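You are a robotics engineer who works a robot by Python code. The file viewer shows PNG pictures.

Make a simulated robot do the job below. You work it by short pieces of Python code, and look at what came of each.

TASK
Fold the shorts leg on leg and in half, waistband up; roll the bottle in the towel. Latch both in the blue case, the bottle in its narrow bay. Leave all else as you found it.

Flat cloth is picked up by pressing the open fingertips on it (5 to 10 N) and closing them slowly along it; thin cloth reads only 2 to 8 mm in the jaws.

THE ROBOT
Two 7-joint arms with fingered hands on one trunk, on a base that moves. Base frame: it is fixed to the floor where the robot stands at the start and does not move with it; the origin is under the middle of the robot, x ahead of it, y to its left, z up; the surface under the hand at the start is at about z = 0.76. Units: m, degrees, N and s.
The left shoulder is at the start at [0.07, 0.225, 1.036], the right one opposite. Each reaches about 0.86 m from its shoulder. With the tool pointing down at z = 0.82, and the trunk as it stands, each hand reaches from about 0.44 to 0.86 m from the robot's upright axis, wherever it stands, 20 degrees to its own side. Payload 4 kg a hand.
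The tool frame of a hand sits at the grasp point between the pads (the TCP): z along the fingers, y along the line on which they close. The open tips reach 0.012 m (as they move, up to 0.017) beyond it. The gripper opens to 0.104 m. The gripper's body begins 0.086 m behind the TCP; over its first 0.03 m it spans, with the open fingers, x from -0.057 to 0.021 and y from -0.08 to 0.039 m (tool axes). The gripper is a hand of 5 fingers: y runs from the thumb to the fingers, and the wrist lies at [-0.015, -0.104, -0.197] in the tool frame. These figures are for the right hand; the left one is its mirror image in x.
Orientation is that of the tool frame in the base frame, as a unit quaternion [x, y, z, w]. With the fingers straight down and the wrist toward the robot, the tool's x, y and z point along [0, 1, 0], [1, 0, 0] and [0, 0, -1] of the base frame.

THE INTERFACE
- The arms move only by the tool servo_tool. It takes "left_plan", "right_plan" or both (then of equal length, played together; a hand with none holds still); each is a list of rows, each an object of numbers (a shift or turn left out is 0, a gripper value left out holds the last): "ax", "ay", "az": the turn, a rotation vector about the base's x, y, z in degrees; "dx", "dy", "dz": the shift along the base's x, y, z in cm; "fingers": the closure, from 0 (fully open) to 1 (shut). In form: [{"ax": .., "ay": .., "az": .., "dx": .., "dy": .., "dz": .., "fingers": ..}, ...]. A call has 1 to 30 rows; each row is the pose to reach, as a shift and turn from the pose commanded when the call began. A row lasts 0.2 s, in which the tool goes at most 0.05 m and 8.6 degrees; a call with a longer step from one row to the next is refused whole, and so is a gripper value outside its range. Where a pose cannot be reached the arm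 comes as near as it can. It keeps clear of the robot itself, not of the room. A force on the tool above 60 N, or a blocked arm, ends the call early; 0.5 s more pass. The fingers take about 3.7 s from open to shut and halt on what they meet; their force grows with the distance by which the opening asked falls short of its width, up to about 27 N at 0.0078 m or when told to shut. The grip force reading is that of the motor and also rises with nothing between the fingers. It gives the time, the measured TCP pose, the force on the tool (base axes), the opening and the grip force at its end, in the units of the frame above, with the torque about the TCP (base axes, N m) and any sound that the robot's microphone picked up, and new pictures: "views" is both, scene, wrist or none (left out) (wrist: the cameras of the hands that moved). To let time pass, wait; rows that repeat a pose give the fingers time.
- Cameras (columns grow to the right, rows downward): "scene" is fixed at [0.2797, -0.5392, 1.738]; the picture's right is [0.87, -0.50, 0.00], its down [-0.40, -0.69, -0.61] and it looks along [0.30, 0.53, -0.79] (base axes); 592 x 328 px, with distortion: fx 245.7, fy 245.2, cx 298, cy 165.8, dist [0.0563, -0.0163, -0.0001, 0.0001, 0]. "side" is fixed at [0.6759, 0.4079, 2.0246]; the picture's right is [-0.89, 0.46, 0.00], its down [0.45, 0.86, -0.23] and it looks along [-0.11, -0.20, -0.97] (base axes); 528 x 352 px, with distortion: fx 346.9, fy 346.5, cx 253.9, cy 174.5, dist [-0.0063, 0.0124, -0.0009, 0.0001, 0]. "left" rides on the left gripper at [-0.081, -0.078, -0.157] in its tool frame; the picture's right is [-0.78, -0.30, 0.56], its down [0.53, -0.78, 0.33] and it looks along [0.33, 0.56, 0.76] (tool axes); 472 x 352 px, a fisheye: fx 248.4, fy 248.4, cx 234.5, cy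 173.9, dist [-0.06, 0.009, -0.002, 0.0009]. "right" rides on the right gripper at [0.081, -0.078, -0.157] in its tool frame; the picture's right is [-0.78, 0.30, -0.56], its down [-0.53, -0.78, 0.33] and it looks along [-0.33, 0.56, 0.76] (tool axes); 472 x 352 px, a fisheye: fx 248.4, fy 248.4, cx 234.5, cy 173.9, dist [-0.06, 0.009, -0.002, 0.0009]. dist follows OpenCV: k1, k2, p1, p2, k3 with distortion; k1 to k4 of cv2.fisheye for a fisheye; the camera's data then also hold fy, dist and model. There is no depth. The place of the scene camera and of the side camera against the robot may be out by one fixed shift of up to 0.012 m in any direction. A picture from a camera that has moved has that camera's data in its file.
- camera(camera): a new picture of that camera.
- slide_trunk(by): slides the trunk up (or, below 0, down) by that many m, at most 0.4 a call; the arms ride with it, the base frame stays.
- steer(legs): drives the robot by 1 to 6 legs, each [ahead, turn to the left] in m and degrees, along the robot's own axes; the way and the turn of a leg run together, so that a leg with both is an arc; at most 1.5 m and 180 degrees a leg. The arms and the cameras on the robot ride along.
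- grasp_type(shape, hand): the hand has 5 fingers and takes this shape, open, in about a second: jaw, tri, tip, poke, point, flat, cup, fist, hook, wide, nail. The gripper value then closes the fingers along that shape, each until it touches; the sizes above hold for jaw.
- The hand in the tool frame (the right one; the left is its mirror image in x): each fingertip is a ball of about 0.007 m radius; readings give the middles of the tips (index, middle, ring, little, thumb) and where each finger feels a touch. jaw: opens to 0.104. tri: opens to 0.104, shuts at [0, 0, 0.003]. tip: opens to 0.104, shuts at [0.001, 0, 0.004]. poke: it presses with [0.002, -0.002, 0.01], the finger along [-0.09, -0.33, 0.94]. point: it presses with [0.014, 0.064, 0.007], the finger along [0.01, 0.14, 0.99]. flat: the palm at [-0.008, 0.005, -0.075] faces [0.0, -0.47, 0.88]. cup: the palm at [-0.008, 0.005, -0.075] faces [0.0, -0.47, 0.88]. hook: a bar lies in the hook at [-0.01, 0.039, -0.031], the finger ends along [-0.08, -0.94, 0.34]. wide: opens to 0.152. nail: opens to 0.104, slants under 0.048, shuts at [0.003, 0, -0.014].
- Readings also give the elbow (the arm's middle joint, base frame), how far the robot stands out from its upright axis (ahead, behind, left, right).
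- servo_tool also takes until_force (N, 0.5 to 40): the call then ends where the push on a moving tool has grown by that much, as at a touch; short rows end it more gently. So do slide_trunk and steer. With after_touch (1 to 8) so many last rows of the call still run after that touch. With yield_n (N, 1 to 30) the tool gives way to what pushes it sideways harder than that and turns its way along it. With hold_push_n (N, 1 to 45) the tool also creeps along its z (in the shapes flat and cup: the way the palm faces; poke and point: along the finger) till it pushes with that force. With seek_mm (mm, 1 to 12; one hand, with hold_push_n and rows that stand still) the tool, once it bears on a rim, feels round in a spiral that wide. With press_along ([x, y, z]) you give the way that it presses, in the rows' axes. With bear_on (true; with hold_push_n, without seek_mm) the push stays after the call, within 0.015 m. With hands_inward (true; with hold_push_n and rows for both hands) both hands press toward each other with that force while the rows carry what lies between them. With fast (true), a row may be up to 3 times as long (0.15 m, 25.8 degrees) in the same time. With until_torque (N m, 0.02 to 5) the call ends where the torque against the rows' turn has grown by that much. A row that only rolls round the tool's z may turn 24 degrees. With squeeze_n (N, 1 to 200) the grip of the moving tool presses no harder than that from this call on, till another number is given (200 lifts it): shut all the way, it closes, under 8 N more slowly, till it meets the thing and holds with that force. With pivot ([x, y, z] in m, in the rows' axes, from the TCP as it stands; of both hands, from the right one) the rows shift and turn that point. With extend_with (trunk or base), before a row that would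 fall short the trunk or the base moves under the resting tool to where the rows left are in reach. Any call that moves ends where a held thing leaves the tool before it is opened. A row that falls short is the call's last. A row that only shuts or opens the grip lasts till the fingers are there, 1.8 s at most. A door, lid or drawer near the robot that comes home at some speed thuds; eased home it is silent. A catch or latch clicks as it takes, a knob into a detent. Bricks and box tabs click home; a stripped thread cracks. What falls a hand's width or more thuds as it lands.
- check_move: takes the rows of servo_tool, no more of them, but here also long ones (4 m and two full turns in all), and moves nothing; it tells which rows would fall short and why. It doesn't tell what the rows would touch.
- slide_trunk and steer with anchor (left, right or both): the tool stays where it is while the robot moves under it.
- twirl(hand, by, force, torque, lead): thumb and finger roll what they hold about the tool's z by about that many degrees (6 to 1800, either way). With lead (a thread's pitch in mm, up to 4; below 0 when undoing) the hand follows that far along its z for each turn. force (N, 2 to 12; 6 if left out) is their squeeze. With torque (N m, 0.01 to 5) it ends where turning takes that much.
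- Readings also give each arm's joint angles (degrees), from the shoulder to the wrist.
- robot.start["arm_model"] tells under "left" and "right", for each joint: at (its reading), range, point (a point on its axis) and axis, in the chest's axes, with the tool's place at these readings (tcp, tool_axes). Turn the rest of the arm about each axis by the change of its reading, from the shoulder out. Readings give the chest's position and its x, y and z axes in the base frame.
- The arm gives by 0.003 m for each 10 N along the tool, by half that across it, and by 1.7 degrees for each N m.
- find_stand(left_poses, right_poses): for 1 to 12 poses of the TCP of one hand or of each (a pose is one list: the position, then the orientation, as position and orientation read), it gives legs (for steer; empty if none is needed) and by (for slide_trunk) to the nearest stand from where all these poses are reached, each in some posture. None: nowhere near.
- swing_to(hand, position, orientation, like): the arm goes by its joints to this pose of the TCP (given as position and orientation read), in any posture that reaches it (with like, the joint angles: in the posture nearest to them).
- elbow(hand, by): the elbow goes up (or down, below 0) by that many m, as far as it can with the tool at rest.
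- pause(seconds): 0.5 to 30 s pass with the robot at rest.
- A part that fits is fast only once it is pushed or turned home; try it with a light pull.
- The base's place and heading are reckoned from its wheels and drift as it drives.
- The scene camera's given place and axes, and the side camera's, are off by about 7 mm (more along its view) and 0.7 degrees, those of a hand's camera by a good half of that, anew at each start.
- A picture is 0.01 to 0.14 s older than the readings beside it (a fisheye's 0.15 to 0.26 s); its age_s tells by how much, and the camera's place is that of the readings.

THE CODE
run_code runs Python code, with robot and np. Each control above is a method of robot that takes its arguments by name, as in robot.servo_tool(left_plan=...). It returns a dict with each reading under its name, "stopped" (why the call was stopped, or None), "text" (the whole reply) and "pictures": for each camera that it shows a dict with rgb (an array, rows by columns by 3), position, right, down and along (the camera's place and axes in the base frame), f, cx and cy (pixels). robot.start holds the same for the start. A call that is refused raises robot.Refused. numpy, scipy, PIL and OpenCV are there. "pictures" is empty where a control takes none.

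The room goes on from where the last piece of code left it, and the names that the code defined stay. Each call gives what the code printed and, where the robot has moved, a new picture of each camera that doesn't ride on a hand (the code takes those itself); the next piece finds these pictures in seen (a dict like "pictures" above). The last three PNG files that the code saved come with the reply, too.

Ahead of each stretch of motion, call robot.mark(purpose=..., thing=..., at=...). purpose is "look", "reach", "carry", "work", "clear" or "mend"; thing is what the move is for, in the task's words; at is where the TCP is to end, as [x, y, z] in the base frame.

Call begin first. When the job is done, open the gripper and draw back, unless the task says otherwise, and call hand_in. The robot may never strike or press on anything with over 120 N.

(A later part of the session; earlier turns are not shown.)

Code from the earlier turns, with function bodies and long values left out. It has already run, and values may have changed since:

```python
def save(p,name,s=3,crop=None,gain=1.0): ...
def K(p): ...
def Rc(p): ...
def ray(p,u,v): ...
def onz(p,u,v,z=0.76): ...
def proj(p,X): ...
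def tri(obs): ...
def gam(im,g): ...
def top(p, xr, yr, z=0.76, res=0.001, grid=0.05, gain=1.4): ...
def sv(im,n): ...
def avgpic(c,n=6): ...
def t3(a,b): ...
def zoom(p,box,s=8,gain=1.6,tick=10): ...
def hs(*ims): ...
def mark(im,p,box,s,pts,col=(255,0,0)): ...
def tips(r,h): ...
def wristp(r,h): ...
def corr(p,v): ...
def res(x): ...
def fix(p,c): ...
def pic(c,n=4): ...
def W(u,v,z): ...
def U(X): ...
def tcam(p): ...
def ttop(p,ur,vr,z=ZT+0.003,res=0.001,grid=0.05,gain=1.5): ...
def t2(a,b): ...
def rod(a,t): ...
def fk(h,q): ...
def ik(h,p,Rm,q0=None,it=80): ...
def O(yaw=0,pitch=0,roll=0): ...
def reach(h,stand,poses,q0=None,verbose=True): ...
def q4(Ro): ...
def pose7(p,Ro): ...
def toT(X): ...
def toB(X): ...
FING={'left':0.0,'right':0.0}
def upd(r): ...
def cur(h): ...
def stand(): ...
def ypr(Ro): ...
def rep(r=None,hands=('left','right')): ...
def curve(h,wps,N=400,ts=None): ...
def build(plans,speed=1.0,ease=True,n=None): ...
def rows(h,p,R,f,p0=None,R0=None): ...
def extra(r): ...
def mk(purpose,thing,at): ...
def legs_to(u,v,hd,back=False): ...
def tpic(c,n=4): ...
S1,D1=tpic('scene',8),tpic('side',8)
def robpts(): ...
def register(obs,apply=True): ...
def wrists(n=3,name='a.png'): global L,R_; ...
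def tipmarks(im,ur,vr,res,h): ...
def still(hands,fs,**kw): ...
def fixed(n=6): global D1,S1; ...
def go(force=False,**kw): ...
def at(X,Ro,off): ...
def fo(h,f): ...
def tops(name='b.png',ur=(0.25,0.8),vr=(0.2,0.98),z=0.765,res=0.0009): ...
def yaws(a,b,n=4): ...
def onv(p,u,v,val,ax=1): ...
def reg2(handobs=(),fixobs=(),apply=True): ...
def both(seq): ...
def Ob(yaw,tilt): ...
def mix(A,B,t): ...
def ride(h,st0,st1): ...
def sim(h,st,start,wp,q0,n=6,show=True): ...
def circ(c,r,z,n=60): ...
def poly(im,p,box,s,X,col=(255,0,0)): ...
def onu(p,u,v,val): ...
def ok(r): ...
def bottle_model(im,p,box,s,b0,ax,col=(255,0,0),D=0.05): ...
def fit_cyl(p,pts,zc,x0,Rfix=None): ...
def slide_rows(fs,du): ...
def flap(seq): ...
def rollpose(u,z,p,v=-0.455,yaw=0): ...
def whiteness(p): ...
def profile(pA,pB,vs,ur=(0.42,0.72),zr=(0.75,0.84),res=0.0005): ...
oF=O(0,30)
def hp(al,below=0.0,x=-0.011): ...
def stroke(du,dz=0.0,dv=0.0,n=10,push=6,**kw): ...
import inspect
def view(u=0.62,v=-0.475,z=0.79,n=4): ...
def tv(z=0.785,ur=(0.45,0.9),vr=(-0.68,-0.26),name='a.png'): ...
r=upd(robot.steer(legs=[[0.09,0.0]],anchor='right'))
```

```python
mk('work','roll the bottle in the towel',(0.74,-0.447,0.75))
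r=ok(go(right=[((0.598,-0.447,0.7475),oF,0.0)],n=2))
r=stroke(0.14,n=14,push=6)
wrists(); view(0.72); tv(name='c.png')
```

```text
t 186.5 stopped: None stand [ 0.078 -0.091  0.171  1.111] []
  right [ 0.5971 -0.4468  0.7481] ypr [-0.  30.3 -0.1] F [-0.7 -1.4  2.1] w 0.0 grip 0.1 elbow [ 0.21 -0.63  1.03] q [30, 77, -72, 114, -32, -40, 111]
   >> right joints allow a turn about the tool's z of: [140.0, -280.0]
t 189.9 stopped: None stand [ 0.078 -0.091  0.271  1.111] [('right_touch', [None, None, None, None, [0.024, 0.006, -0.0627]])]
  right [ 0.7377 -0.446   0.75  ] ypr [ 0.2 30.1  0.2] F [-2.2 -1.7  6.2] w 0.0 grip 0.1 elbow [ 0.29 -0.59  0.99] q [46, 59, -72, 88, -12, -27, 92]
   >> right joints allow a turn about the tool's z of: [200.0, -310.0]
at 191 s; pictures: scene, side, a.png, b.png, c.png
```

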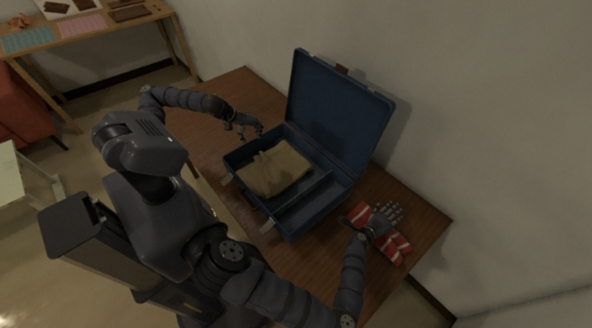

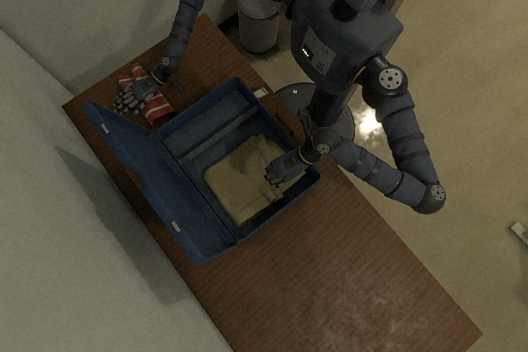

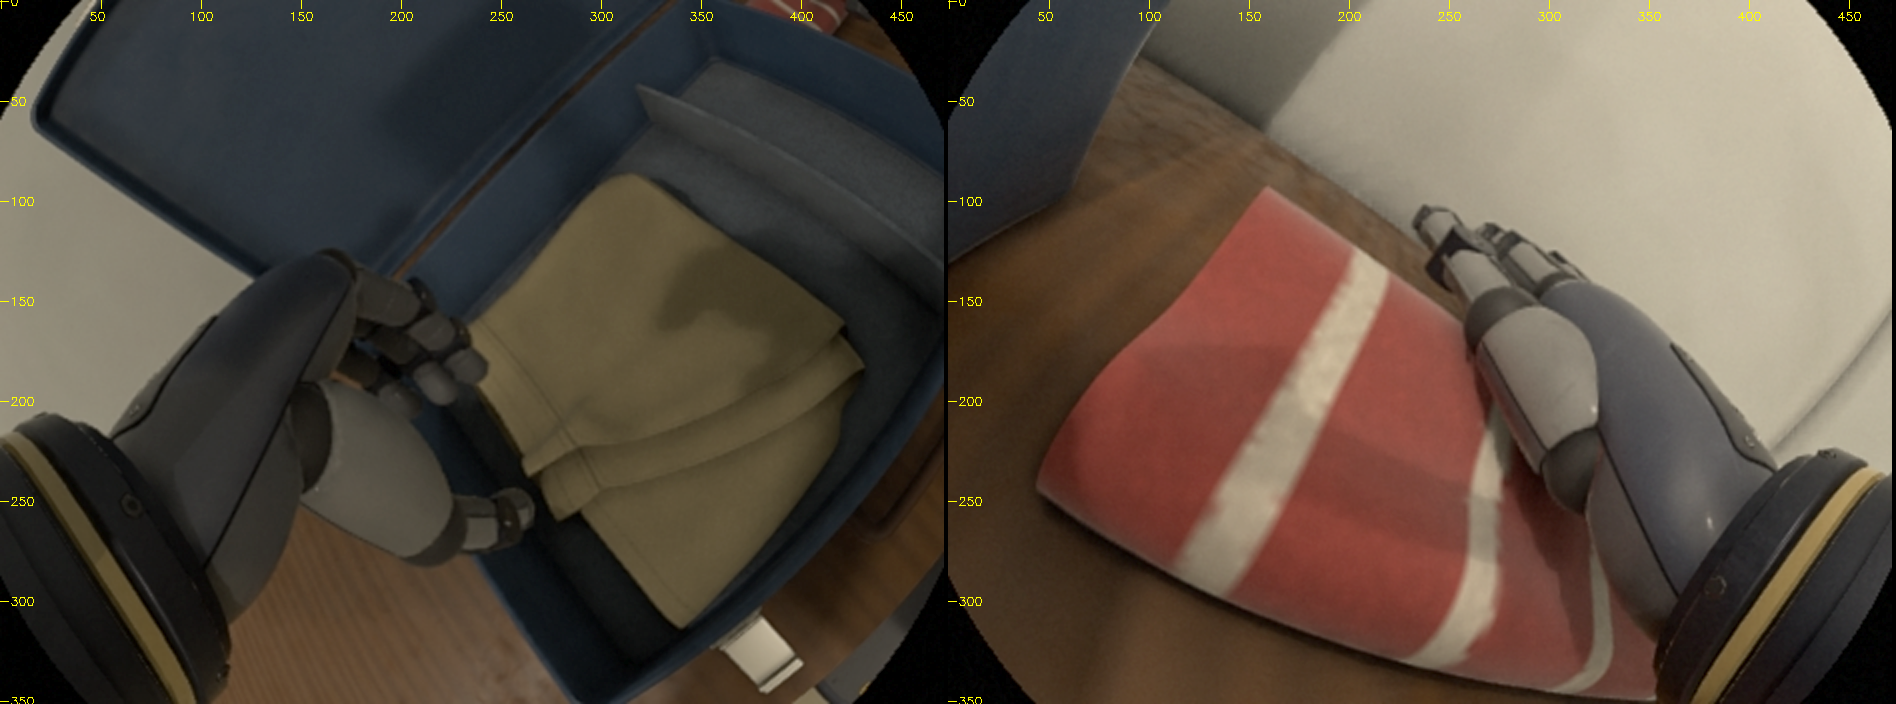

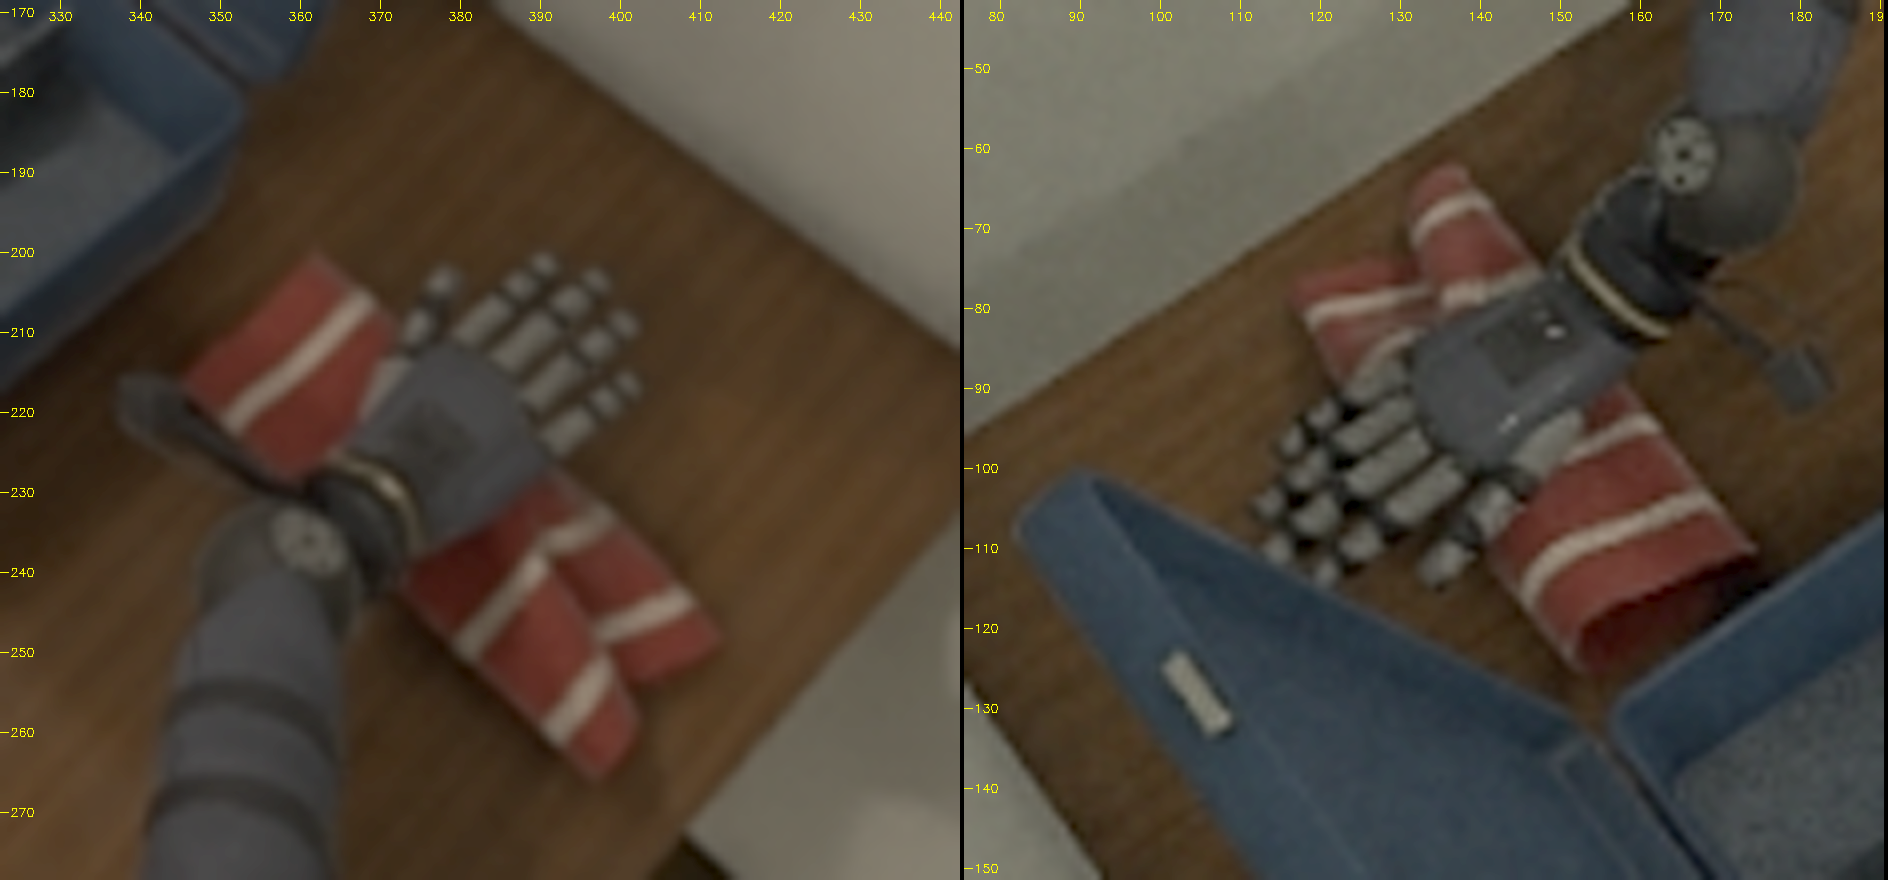

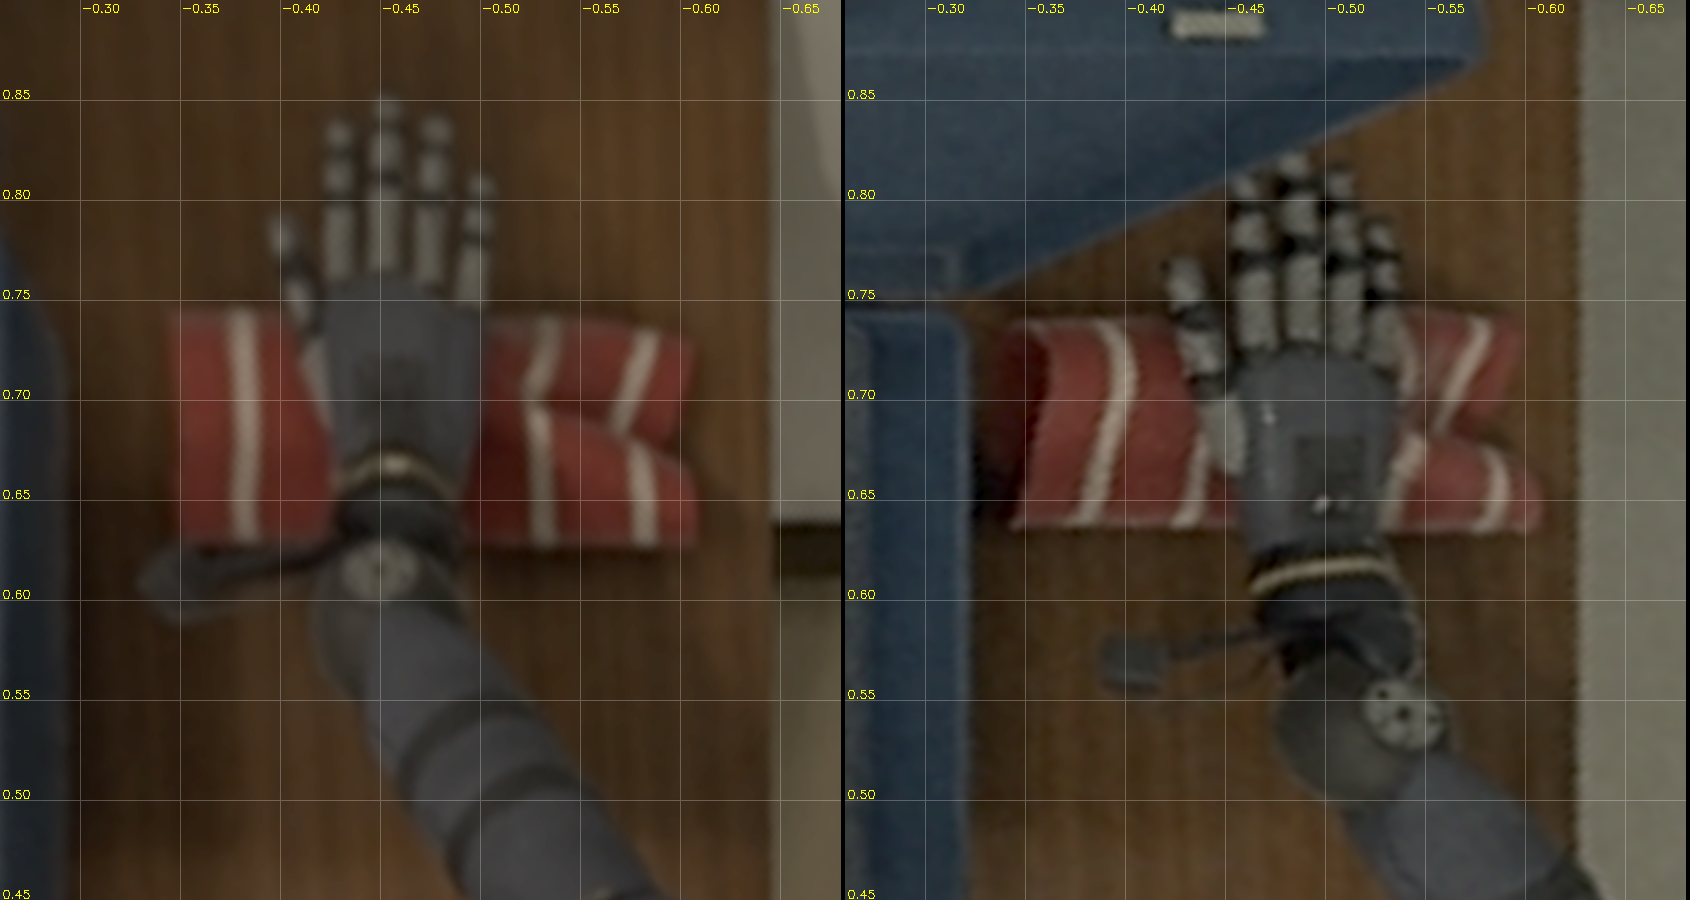

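```python
mk('work','roll the bottle in the towel',(0.845,-0.447,0.75))
r=stroke(0.107,n=11,push=6)
wrists(); view(0.76); tv(name='c.png',ur=(0.5,0.95))
```

```text
t 193.4 stopped: None stand [ 0.078 -0.091  0.271  1.111] []
  right [ 0.8445 -0.4461  0.7473] ypr [ 0.1 29.9 -0.1] F [-0.5 -2.4  1.8] w 0.0 grip 0.0 elbow [ 0.37 -0.52  0.98] q [58, 43, -77, 59, -2, -15, 82]
   >> right joints allow a turn about the tool's z of: [110.0, -60.0]
at 193 s; pictures: scene, side, a.png, b.png, c.png
```

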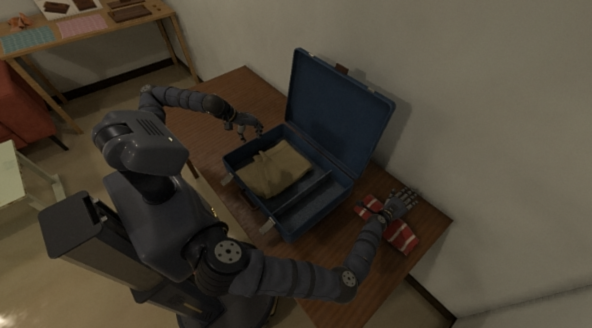

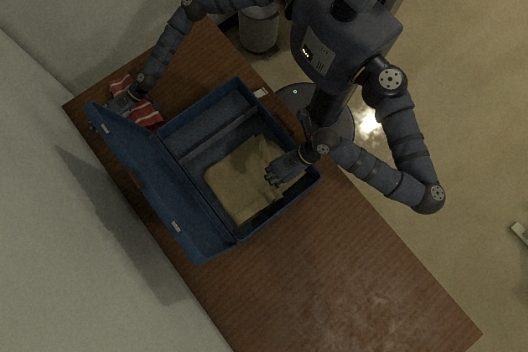

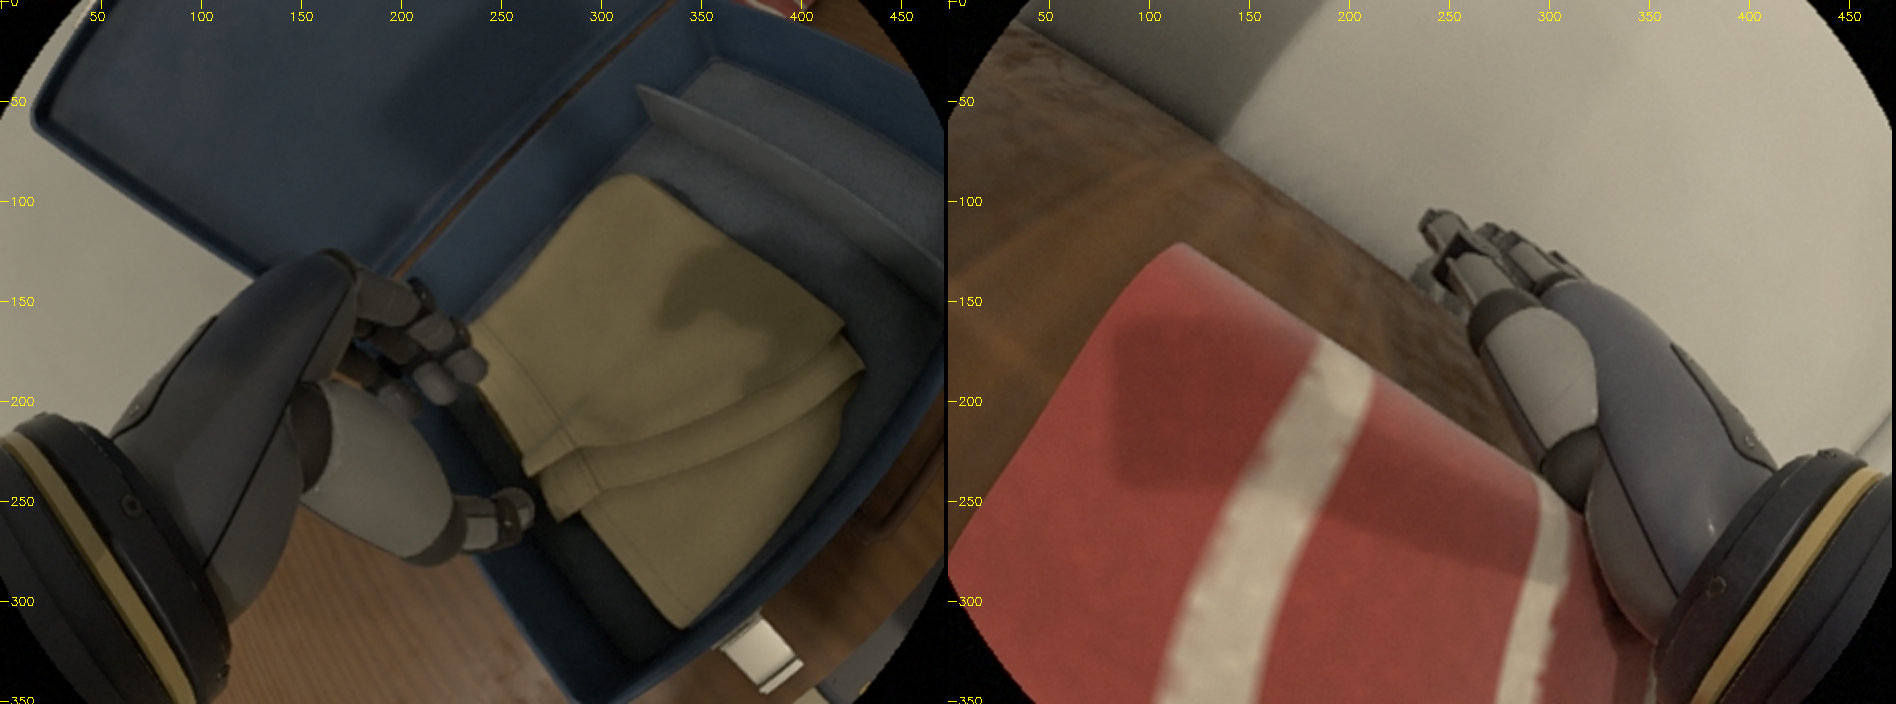

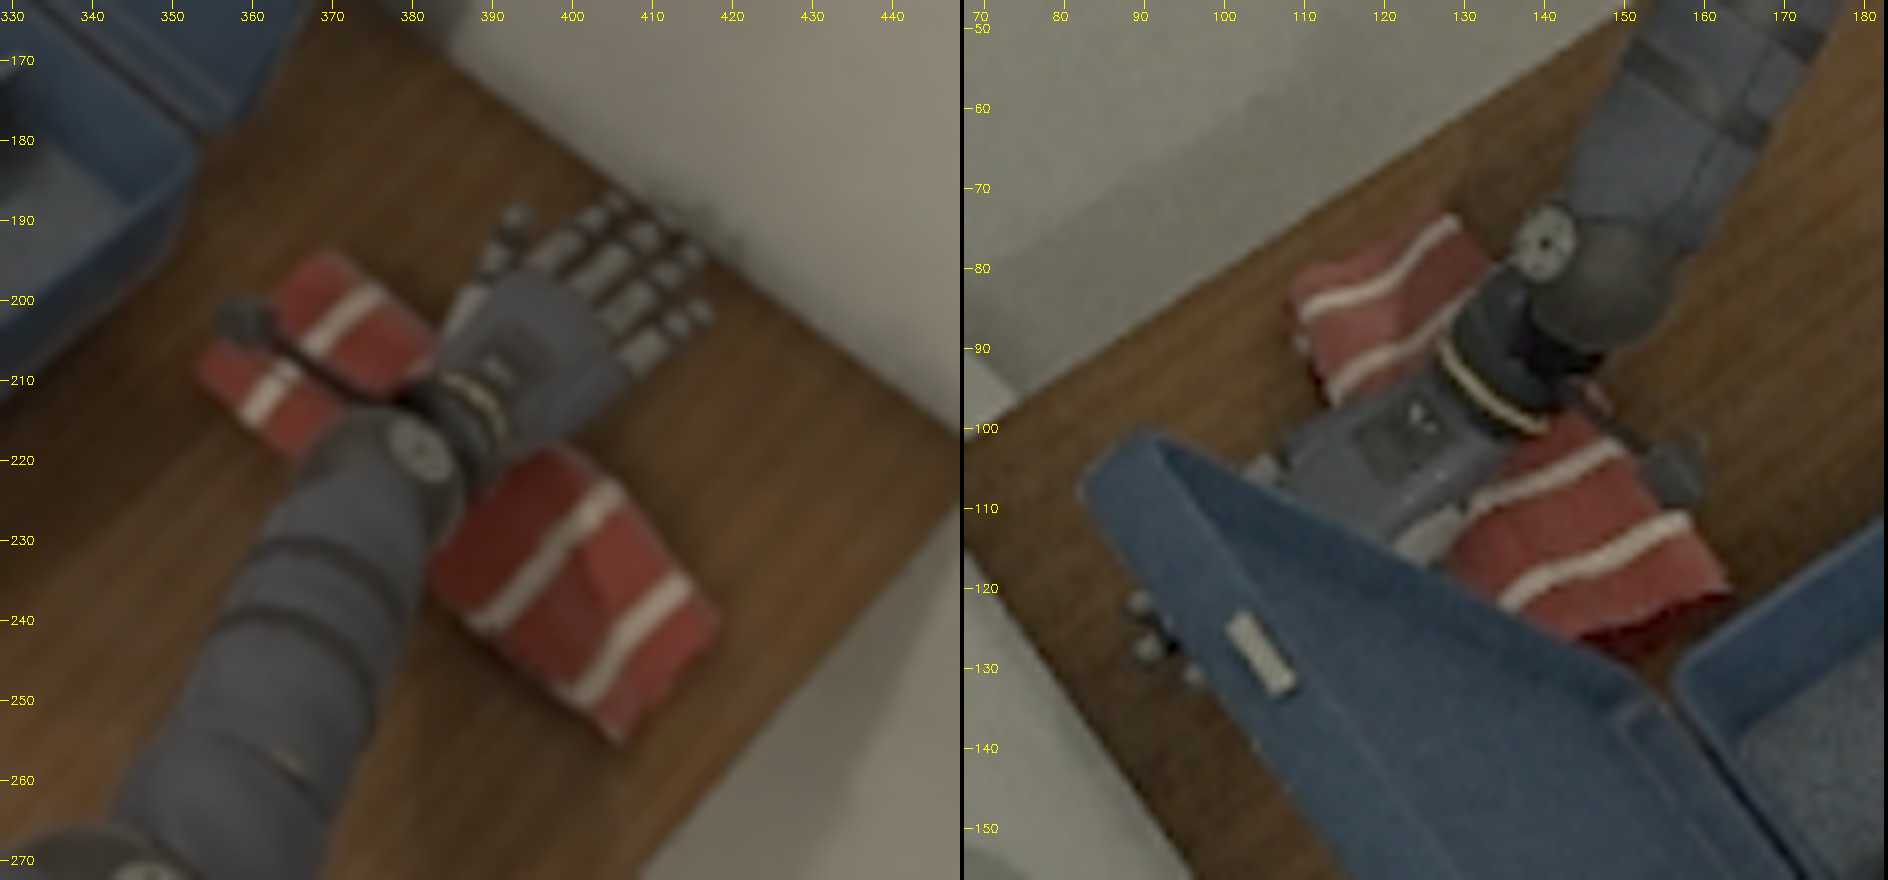

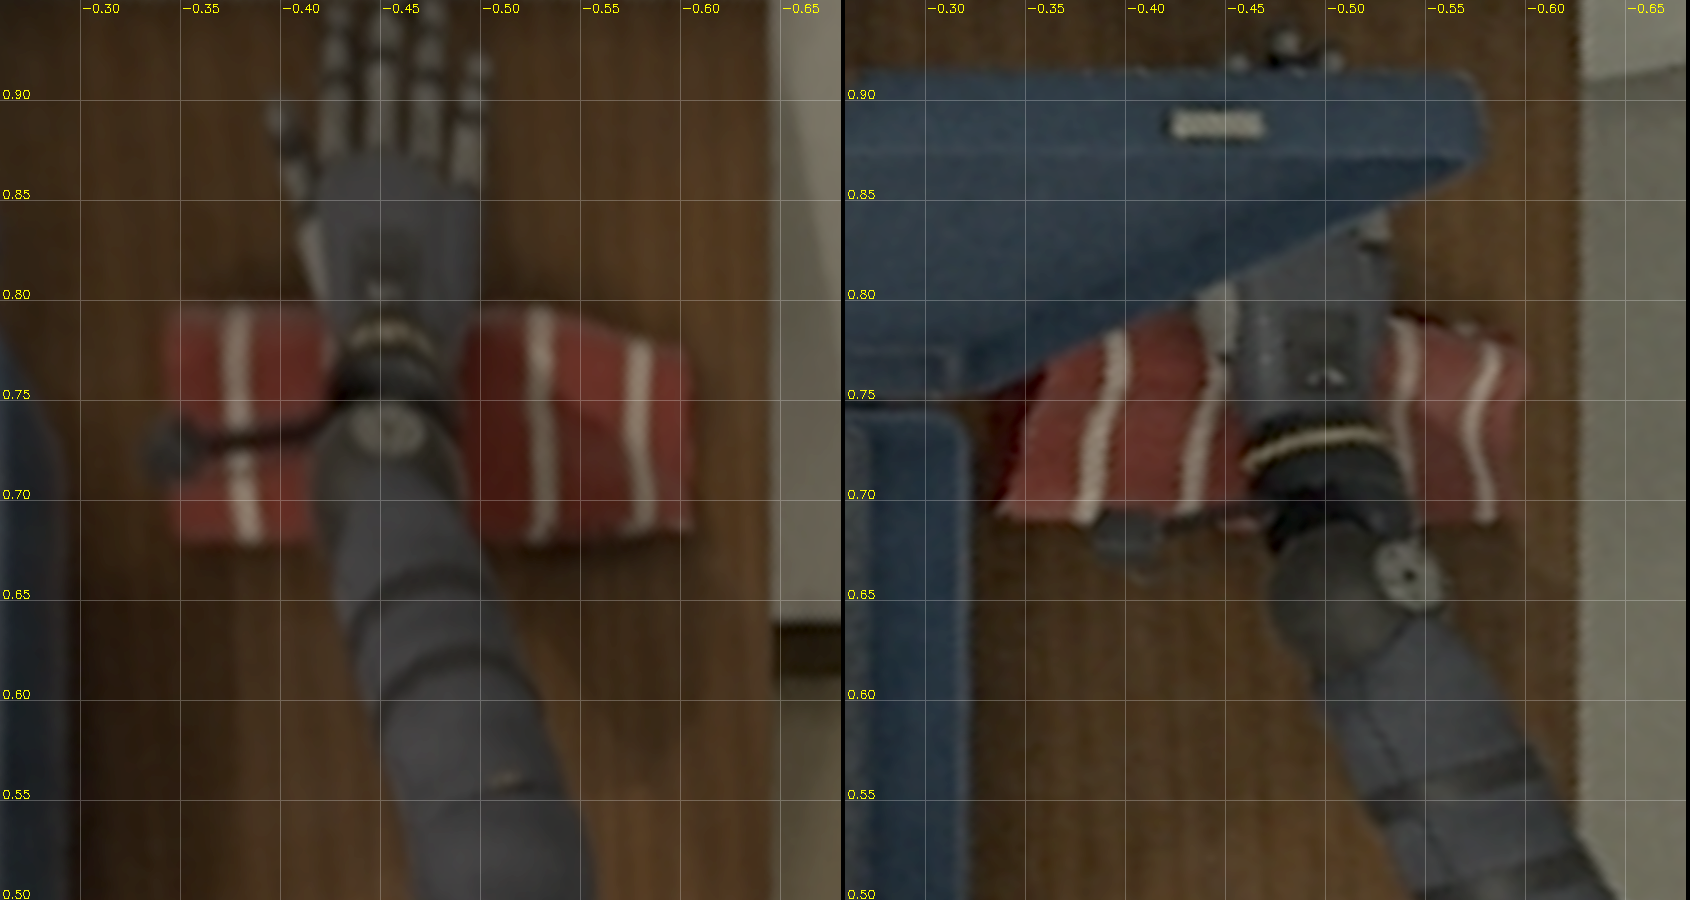

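```python
mk('reach','the rolled towel with the bottle',(0.765,-0.446,0.78))
r=ok(go(right=[((0.835,-0.446,0.78),O(0,27),0.0),((0.79,-0.446,0.845),O(0,10),0.0),((0.765,-0.446,0.865),O(0,0),0.0)]))
r=upd(robot.grasp_type(shape='jaw',hand='right')); rep(r,['right']); extra(r); FING['right']=0.0
wrists(); view(0.76); tv(name='c.png',ur=(0.5,0.95))
```

```text
t 194.9 stopped: None stand [ 0.078 -0.091  0.171  1.111] []
  right [ 0.7646 -0.4467  0.8655] ypr [-0.1  0.1  0.1] F [-1.2  0.   0.5] w 0.0 grip 0.1 elbow [ 0.37 -0.56  1.14] q [99, 51, -114, 76, 80, -42, 34]
   >> right joints allow a turn about the tool's z of: [110.0, -70.0]
t 195.8 stopped: None stand [ 0.078 -0.091  0.171  1.111] []
  right [ 0.7649 -0.4465  0.865 ] ypr [-0.1  0.1  0.1] F [-1.4  0.   0.4] w 0.1 grip 0.0 elbow [ 0.37 -0.56  1.14] q [99, 51, -114, 76, 80, -42, 34]
at 196 s; pictures: scene, side, a.png, b.png, c.png
```

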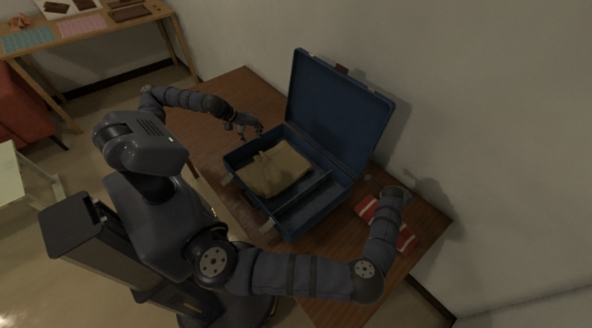

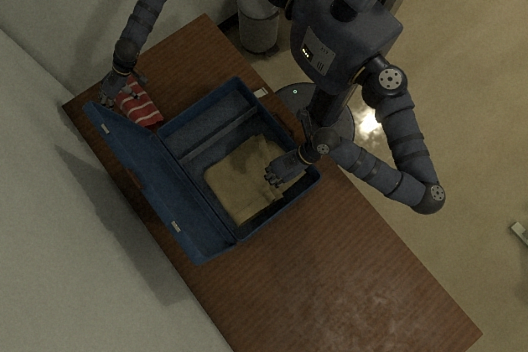

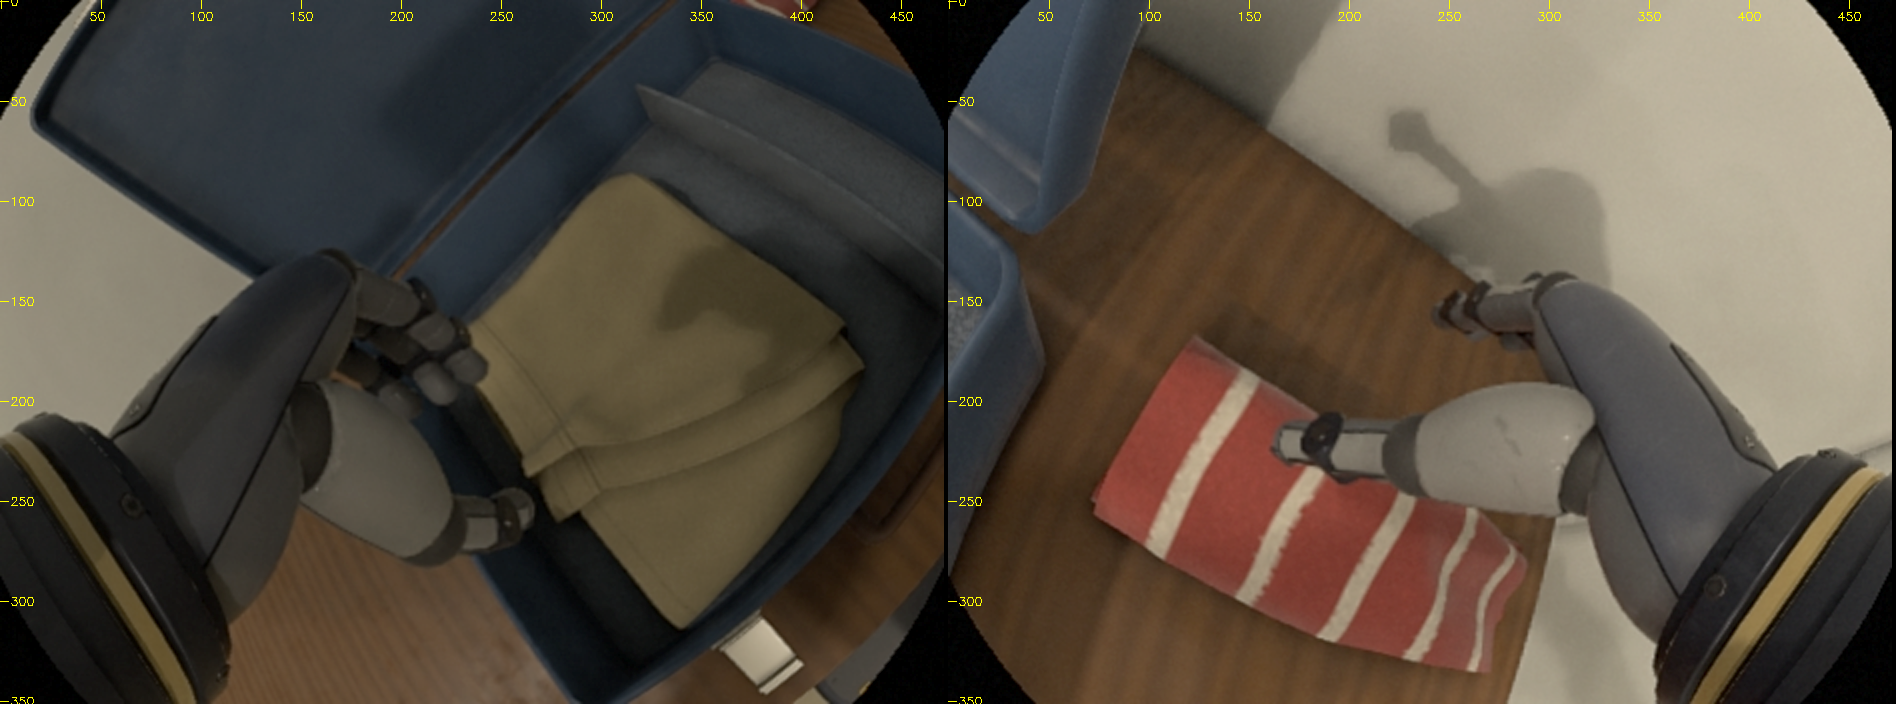

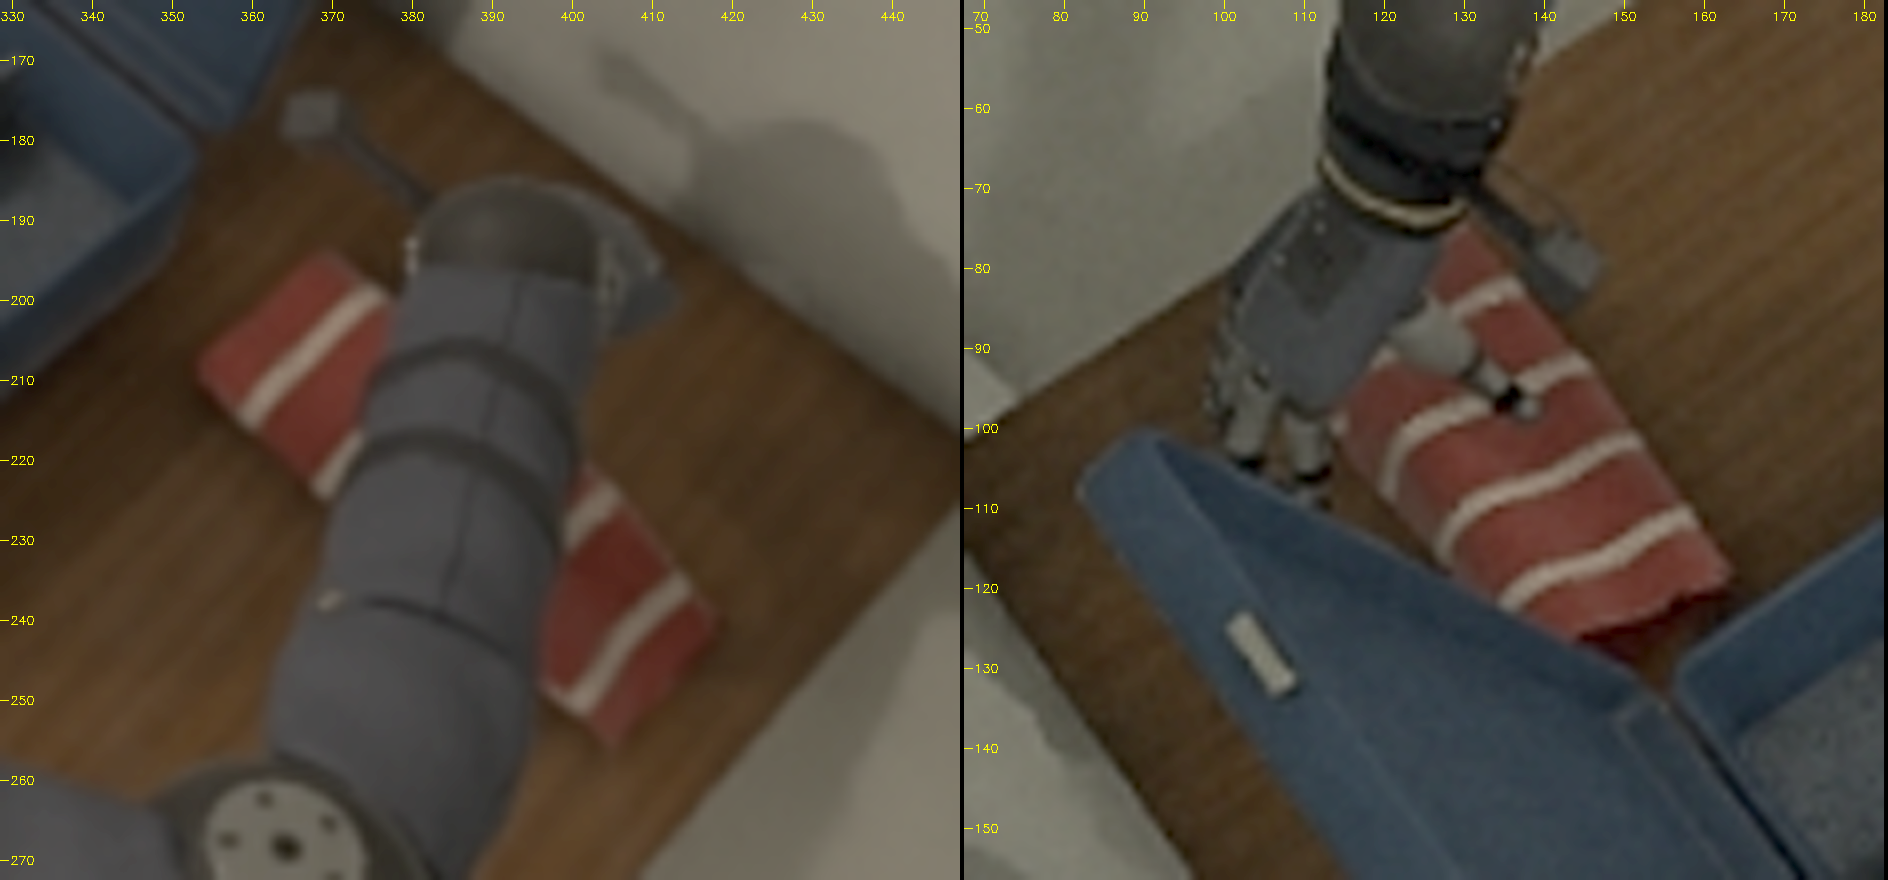

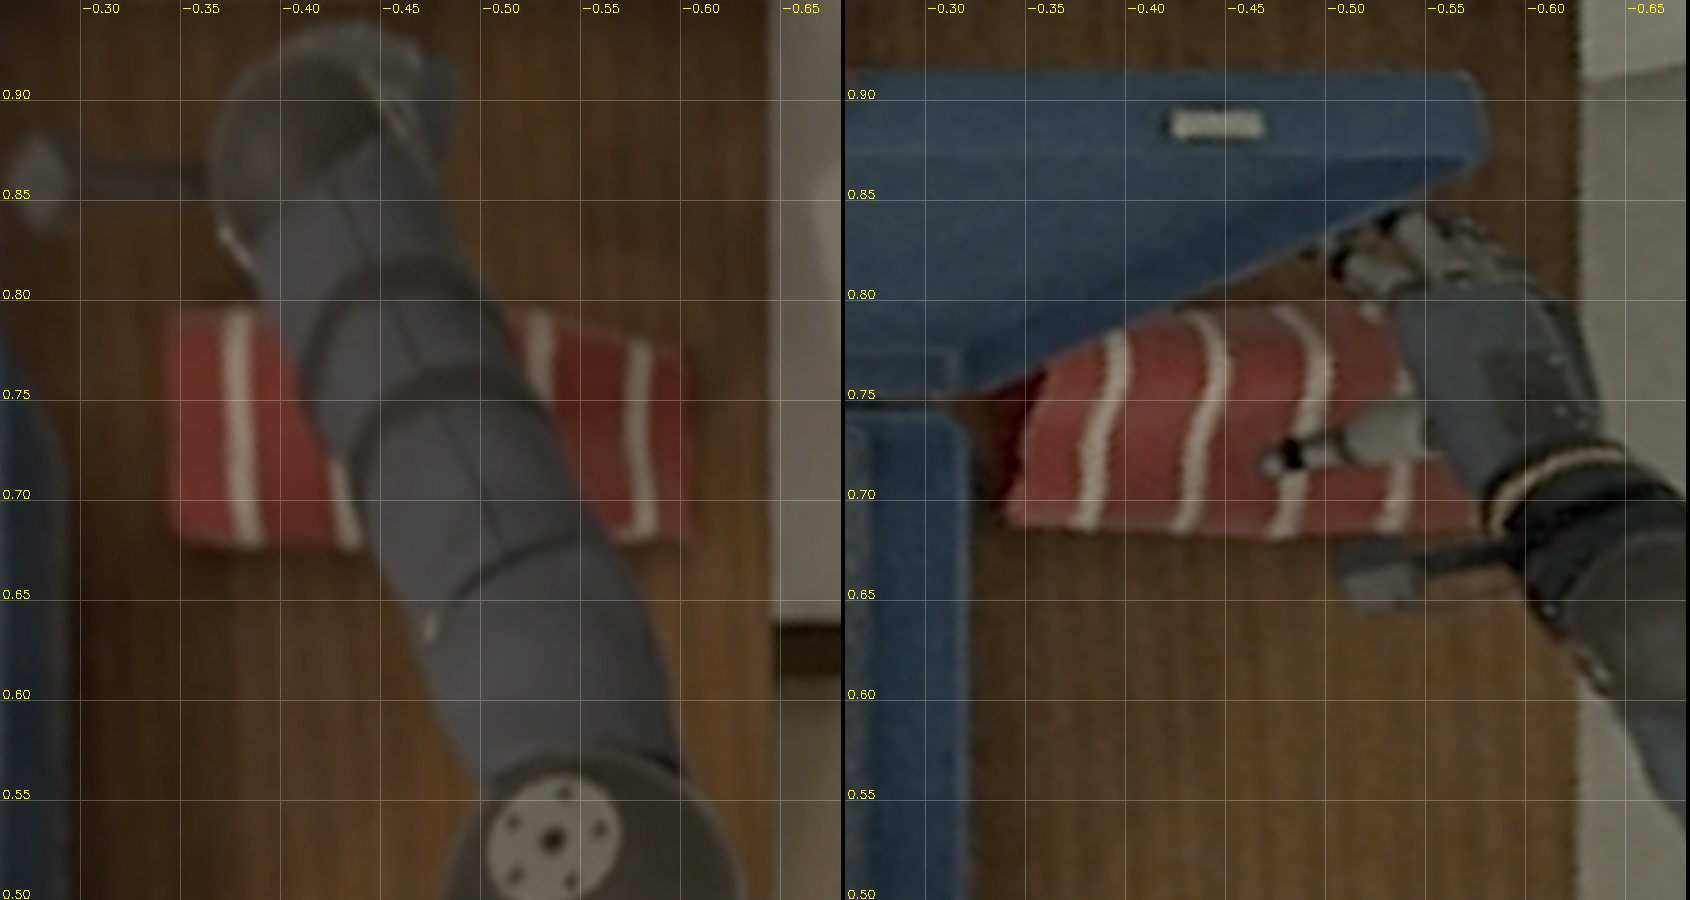

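```python
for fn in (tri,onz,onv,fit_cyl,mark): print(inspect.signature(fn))
R_=tpic('right',6)
sv(zoom(R_,(55,150,305,350),6,1.3,10),'a.png')
sv(hs(zoom(D1,(105,70,170,130),14,1.5,5),zoom(S1,(350,190,420,260),12,1.5,5)),'b.png')
```

```text
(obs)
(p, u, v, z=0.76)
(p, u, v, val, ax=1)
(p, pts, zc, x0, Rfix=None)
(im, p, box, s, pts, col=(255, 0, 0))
at 196 s; pictures: a.png, b.png
```

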